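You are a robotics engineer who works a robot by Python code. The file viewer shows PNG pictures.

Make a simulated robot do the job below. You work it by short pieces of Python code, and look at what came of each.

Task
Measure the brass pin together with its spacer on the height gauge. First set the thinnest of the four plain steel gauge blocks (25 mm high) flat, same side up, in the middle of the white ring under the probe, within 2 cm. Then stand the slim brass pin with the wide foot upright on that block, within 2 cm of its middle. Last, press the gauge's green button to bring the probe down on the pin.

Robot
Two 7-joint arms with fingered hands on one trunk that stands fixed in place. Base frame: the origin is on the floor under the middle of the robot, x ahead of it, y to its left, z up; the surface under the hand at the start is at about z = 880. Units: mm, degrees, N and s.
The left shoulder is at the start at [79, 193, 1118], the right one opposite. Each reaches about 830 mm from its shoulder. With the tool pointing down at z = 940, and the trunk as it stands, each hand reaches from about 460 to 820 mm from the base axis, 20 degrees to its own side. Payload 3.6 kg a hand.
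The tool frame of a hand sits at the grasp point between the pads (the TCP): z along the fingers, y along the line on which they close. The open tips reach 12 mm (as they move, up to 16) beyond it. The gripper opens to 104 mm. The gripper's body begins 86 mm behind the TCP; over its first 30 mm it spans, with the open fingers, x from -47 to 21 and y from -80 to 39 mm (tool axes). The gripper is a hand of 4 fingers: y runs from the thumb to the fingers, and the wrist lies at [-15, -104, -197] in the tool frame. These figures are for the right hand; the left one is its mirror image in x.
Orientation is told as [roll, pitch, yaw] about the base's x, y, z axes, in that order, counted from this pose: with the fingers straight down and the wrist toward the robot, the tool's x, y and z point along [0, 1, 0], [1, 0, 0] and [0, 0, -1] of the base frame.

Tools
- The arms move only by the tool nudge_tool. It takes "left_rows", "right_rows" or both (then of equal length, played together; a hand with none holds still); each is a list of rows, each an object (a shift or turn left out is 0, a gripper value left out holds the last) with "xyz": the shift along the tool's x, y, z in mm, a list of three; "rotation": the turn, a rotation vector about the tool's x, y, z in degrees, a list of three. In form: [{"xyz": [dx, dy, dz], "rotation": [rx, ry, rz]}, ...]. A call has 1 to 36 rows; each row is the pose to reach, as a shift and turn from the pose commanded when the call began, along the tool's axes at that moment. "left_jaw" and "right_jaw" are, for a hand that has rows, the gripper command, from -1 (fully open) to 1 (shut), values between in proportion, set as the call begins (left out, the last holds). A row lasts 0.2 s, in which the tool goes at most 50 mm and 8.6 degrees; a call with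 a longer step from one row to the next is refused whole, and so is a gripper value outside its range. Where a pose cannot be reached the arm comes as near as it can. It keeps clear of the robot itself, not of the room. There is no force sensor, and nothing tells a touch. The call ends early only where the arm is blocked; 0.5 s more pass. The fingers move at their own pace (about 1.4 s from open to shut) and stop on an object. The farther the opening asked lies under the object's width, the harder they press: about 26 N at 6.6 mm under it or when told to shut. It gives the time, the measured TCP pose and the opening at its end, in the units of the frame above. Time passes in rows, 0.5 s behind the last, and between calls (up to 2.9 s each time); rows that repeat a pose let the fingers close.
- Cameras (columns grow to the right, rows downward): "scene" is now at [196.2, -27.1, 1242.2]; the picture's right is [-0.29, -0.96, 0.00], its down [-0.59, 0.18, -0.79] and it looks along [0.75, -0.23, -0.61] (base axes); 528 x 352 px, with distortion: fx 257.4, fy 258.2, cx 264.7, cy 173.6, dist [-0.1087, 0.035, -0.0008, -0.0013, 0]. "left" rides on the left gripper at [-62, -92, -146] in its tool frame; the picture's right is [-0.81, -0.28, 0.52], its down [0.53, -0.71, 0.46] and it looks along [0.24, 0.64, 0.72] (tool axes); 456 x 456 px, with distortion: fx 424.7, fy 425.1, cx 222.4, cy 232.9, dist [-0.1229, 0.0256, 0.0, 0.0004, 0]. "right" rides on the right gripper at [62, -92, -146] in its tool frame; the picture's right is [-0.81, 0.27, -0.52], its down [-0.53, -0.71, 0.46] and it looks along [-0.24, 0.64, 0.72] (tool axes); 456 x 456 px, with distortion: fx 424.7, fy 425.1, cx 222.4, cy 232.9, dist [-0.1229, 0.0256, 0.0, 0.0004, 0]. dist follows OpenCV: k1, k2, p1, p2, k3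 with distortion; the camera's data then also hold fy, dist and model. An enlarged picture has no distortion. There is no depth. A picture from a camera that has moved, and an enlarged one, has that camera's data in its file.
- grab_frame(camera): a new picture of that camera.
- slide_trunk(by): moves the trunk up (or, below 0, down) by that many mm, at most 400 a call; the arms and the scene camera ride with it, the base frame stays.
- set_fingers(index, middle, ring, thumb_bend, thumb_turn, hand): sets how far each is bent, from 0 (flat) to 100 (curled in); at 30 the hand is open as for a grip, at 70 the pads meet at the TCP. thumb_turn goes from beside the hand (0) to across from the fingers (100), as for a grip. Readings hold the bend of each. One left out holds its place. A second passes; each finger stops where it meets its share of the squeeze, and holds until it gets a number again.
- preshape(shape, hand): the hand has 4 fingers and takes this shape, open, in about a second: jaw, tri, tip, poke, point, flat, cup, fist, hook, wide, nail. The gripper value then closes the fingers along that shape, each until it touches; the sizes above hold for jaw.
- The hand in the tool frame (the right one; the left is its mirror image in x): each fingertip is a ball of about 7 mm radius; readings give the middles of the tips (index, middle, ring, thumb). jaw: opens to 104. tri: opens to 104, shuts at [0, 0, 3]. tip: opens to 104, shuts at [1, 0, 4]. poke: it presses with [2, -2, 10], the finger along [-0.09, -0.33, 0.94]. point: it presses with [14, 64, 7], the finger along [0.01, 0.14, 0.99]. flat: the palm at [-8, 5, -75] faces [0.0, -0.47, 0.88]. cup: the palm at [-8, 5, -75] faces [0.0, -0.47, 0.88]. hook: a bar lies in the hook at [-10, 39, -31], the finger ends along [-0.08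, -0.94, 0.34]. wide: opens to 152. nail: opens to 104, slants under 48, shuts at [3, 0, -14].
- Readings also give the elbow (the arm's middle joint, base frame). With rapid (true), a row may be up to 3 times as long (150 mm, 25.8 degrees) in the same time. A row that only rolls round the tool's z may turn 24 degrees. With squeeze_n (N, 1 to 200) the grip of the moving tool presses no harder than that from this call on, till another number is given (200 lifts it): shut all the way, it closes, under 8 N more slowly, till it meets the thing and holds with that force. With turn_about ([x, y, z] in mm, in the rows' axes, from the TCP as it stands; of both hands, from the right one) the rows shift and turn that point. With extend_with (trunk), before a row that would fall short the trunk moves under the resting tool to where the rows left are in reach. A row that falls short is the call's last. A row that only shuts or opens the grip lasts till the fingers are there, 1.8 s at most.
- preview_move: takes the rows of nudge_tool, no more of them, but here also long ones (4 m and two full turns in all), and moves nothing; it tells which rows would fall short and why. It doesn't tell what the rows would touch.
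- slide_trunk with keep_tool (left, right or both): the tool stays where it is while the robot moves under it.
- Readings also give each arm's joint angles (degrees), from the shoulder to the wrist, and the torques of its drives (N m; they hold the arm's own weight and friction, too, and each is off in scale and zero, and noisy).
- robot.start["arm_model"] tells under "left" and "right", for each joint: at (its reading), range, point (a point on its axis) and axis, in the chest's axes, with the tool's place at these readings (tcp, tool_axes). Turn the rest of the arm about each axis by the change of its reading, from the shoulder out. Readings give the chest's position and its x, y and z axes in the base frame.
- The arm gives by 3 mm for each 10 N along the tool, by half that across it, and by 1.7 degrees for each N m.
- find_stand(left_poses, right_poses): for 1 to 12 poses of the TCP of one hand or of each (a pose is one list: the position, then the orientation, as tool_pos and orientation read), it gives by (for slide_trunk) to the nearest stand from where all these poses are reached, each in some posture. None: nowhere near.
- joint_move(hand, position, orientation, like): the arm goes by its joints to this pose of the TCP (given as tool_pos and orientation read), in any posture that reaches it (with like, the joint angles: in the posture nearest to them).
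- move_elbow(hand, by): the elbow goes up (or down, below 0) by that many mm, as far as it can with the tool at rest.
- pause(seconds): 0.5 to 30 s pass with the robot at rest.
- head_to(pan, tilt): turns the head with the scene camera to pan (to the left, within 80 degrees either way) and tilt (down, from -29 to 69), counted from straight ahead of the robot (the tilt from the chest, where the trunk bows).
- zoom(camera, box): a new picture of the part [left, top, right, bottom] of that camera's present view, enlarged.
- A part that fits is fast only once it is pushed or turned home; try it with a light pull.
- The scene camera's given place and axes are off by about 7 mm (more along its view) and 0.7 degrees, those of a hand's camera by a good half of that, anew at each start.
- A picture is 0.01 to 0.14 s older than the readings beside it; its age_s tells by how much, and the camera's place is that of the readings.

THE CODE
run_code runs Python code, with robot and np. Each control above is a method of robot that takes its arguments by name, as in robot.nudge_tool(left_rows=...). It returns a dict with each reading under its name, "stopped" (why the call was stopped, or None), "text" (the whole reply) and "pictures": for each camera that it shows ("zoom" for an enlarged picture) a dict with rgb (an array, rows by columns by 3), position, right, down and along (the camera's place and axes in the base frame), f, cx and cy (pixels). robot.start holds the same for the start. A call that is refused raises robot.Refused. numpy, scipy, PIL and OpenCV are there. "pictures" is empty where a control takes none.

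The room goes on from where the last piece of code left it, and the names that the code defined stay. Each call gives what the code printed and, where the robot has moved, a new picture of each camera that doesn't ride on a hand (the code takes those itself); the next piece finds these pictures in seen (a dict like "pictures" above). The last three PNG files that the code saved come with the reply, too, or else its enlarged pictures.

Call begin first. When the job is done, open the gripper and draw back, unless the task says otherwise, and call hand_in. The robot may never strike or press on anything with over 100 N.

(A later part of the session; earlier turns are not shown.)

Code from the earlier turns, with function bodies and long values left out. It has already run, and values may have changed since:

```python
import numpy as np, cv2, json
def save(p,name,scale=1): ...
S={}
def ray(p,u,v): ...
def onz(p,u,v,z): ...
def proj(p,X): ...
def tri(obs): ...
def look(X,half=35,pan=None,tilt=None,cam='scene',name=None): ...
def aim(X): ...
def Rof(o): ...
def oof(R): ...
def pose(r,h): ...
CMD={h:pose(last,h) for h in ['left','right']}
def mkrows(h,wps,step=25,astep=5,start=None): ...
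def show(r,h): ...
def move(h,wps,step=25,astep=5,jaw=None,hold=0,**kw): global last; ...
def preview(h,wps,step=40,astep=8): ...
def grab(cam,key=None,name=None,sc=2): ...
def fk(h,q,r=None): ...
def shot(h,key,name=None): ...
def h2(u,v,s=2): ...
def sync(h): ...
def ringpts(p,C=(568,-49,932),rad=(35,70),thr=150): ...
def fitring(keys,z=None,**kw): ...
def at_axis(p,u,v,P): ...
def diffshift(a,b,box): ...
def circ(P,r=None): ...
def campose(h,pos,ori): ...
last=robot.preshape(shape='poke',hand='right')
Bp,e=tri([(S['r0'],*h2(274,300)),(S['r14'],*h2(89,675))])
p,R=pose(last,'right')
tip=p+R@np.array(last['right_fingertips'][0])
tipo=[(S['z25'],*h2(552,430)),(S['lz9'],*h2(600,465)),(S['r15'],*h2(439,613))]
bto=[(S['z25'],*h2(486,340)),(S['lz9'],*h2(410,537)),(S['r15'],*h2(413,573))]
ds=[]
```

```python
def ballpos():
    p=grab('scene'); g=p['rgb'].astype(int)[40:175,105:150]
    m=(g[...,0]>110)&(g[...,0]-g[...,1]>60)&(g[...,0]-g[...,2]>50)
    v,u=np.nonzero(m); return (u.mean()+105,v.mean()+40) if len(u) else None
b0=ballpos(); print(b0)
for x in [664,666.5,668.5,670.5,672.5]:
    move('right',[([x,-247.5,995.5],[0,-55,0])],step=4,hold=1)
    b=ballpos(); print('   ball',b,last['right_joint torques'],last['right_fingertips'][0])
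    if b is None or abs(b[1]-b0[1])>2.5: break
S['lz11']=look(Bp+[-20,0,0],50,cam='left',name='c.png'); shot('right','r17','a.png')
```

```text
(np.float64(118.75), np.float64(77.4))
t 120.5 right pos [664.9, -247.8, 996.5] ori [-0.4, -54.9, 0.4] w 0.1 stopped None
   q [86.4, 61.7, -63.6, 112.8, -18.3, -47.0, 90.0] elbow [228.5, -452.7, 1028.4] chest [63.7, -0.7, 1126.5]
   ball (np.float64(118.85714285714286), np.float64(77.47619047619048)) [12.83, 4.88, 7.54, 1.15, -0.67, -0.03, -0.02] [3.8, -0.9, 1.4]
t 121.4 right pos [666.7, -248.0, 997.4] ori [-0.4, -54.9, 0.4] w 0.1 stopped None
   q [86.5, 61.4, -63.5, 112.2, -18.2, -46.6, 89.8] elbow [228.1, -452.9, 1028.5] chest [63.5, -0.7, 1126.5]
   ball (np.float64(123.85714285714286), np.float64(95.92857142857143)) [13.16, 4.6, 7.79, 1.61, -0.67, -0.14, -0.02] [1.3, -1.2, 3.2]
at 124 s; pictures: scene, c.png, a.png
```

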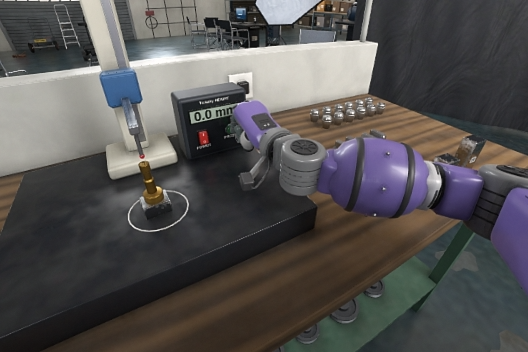

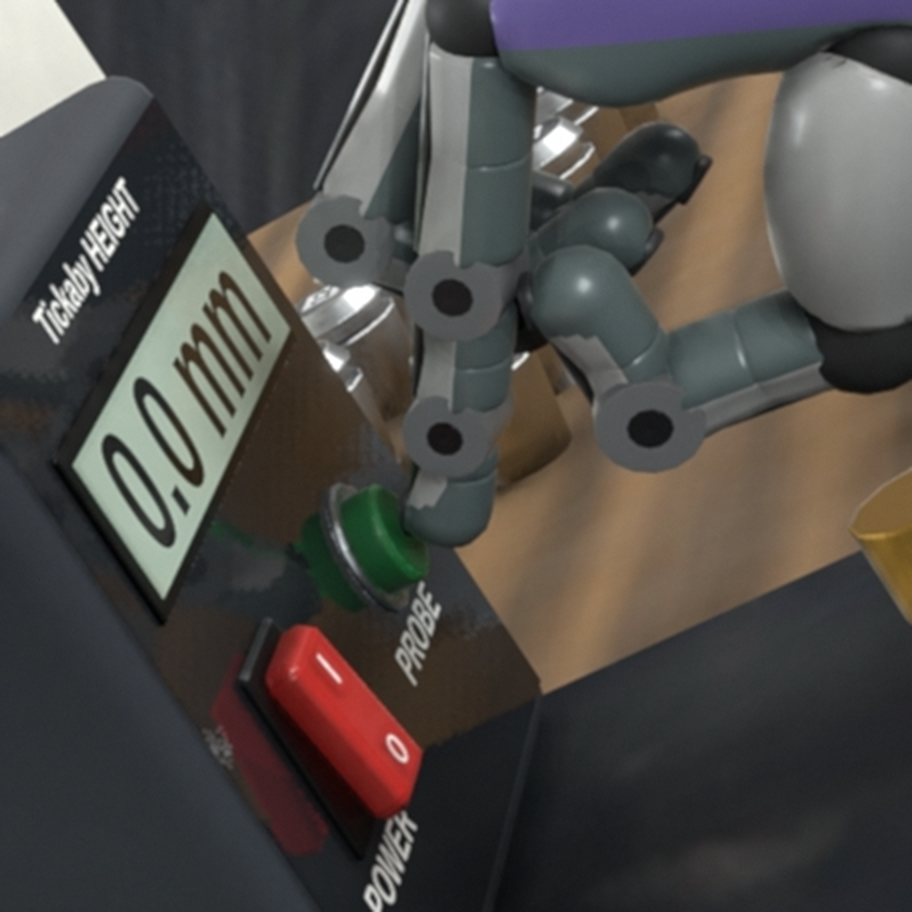

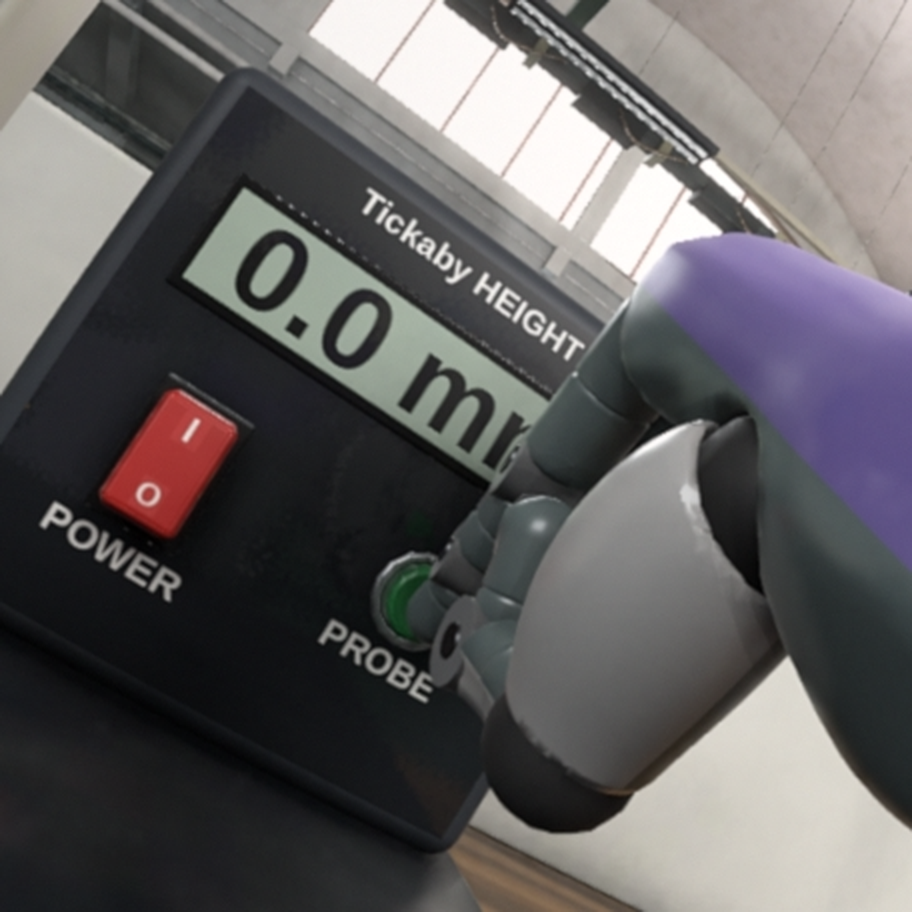

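```python
move('right',[([635,-247.5,997],[0,-55,0])],step=10,hold=1)
move('right',[([580,-310,1075],[0,-55,0])],step=15,hold=1)
last=robot.pause(seconds=2)
robot.head_to(pan=-12,tilt=28)
S['z27']=look([600,-120,1020],75,name='a.png')
z=robot.zoom(camera='left',box=[300,130,456,326])['pictures']['zoom']; S['lz12']=z; save(z,'b.png',2)
```

```text
t 125.4 right pos [633.9, -247.0, 999.5] ori [-0.3, -54.9, 0.4] w 0.1 stopped None
   q [83.7, 65.6, -62.4, 119.7, -18.6, -50.2, 90.6] elbow [208.1, -468.0, 1033.5] chest [63.5, -0.7, 1126.5]
t 127.8 right pos [580.9, -310.9, 1077.9] ori [-0.3, -54.9, 0.4] w 0.1 stopped None
   q [86.8, 85.3, -55.9, 129.3, -4.1, -42.9, 90.2] elbow [128.7, -500.7, 1102.4] chest [63.8, -0.7, 1126.5]
at 131 s; pictures: scene, a.png, b.png
```

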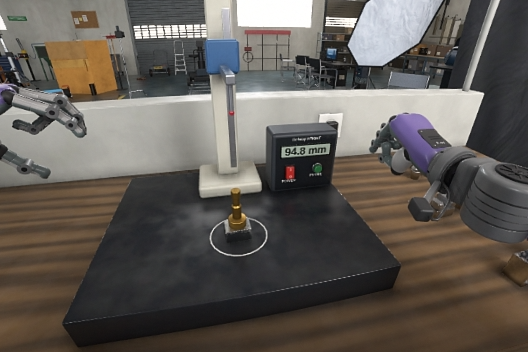

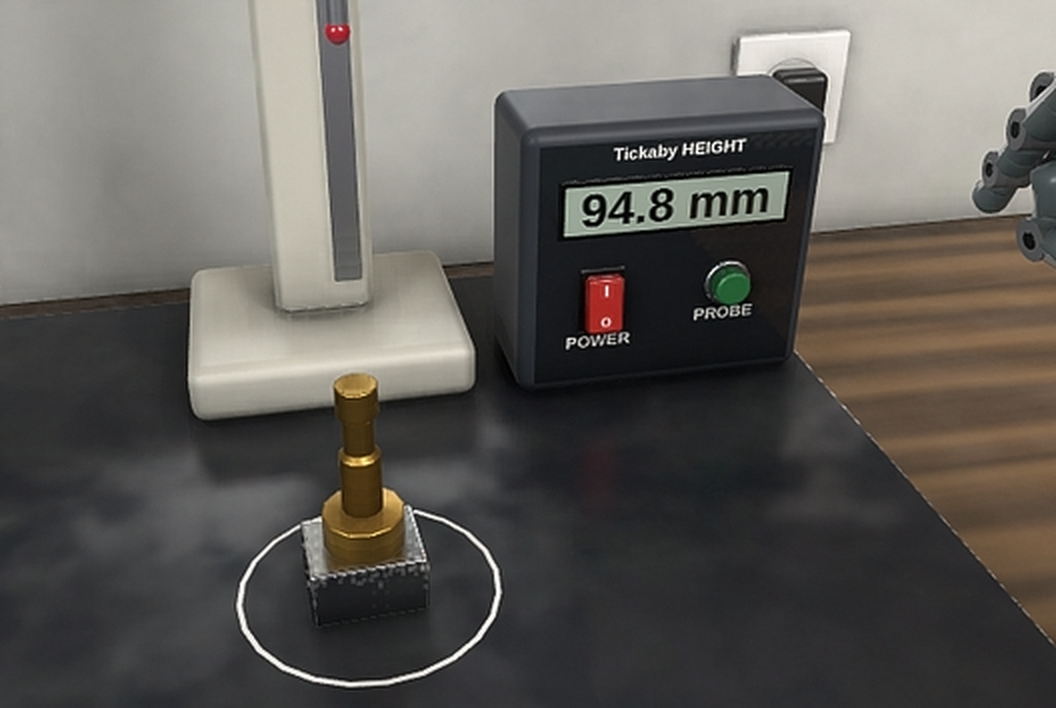

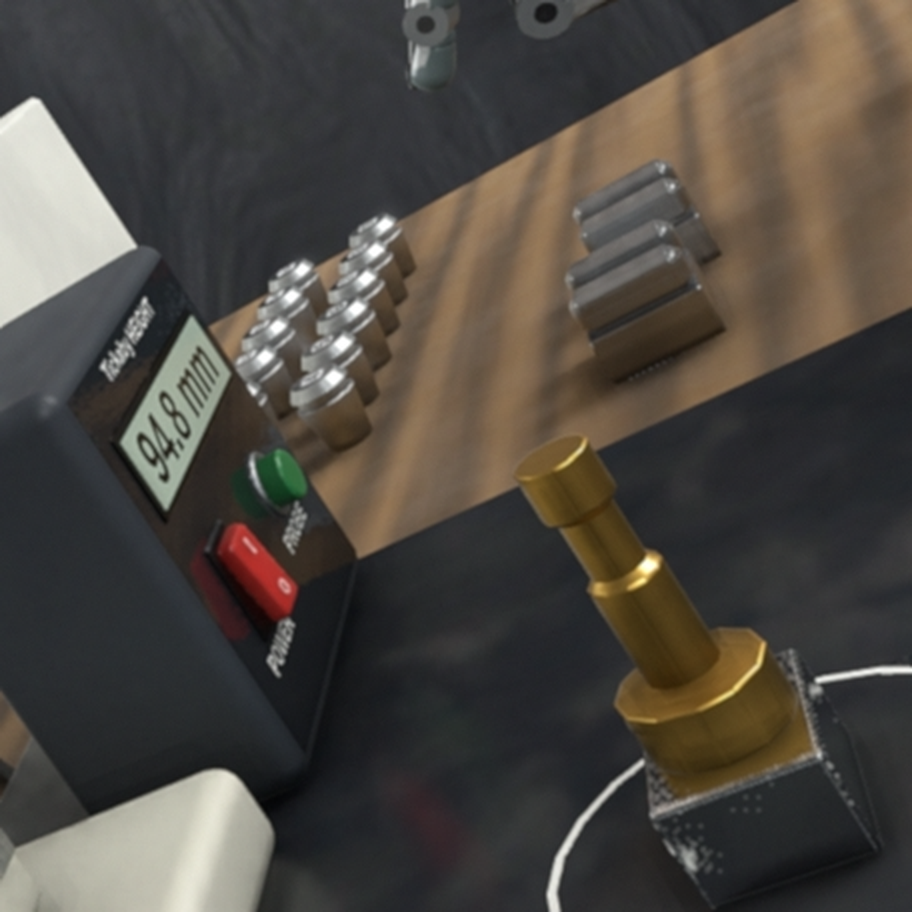

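```python
sync('right')
move('right',[([540,-360,1120],[0,-30,0])],step=20,astep=4,hold=1)
last=robot.preshape(shape='jaw',hand='right')
sync('right'); move('right',[CMD['right']],jaw=-1,hold=3)
sync('left'); move('left',[([550,260,1130],[0,-20,-30])],step=20,astep=5,jaw=-1,hold=2)
robot.head_to(pan=-50,tilt=42); grab('scene','fR','a.png')
robot.head_to(pan=25,tilt=38); grab('scene','fL','b.png')
robot.head_to(pan=-10,tilt=28); S['z28']=look([600,-120,1010],70,name='c.png')
```

```text
t 132.9 right pos [540.3, -360.4, 1117.7] ori [0.6, -30.4, -0.4] w 0.1 stopped None
   q [100.3, 88.2, -43.9, 120.7, 63.2, -55.5, 40.4] elbow [116.5, -503.7, 1124.8] chest [63.7, -0.7, 1126.5]
t 134.8 right pos [540.3, -360.5, 1117.6] ori [0.6, -30.4, -0.4] w 101.5 stopped None
   q [100.3, 88.2, -43.9, 120.7, 63.1, -55.5, 40.5] elbow [116.5, -503.7, 1124.8] chest [63.7, -0.7, 1126.5]
t 137.3 left pos [549.3, 259.3, 1128.9] ori [0.2, -20.3, -30.2] w 96.7 stopped None
   q [113.3, 70.1, -48.0, 106.7, 90.7, -66.4, 6.8] elbow [207.4, 482.6, 1117.0] chest [63.7, -0.6, 1126.5]
at 146 s; pictures: scene, a.png, b.png, c.png
```

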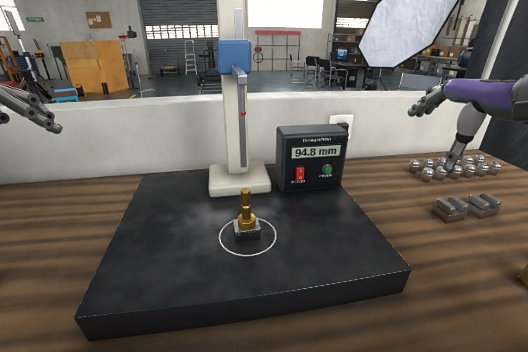

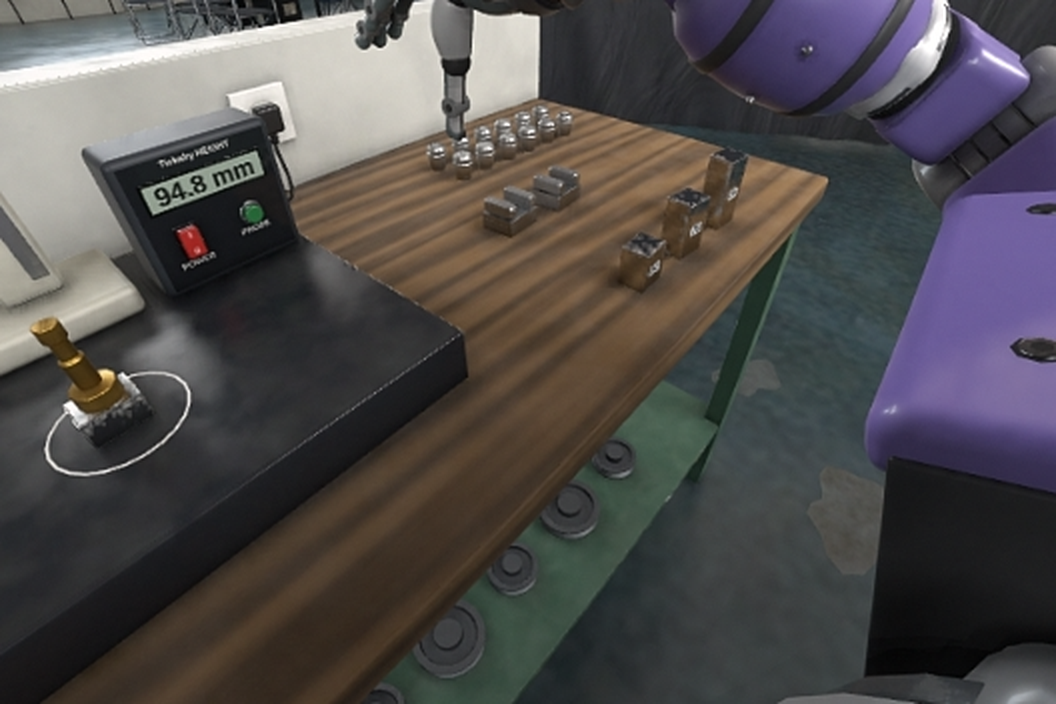

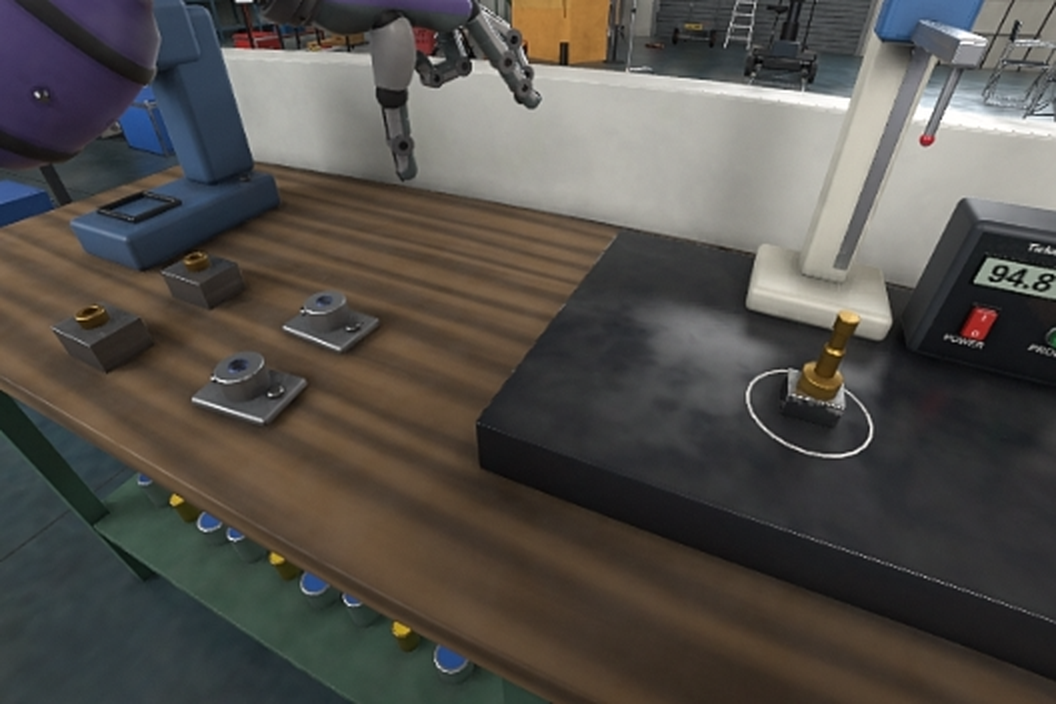

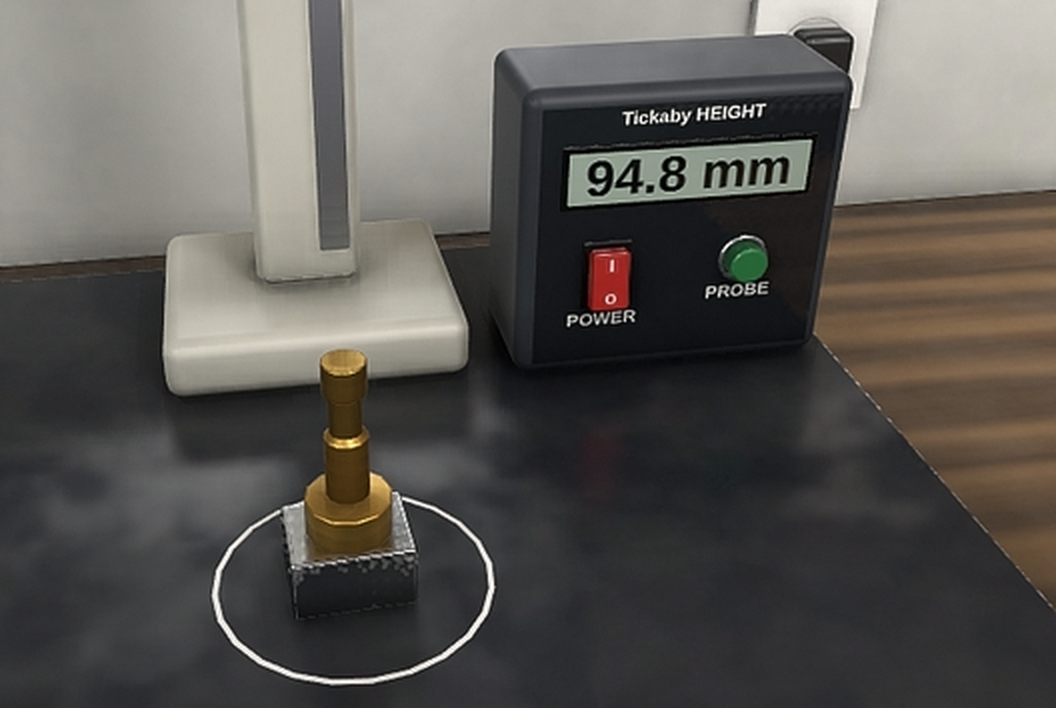

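Request:
hand_in()

```text
Handed in.
```

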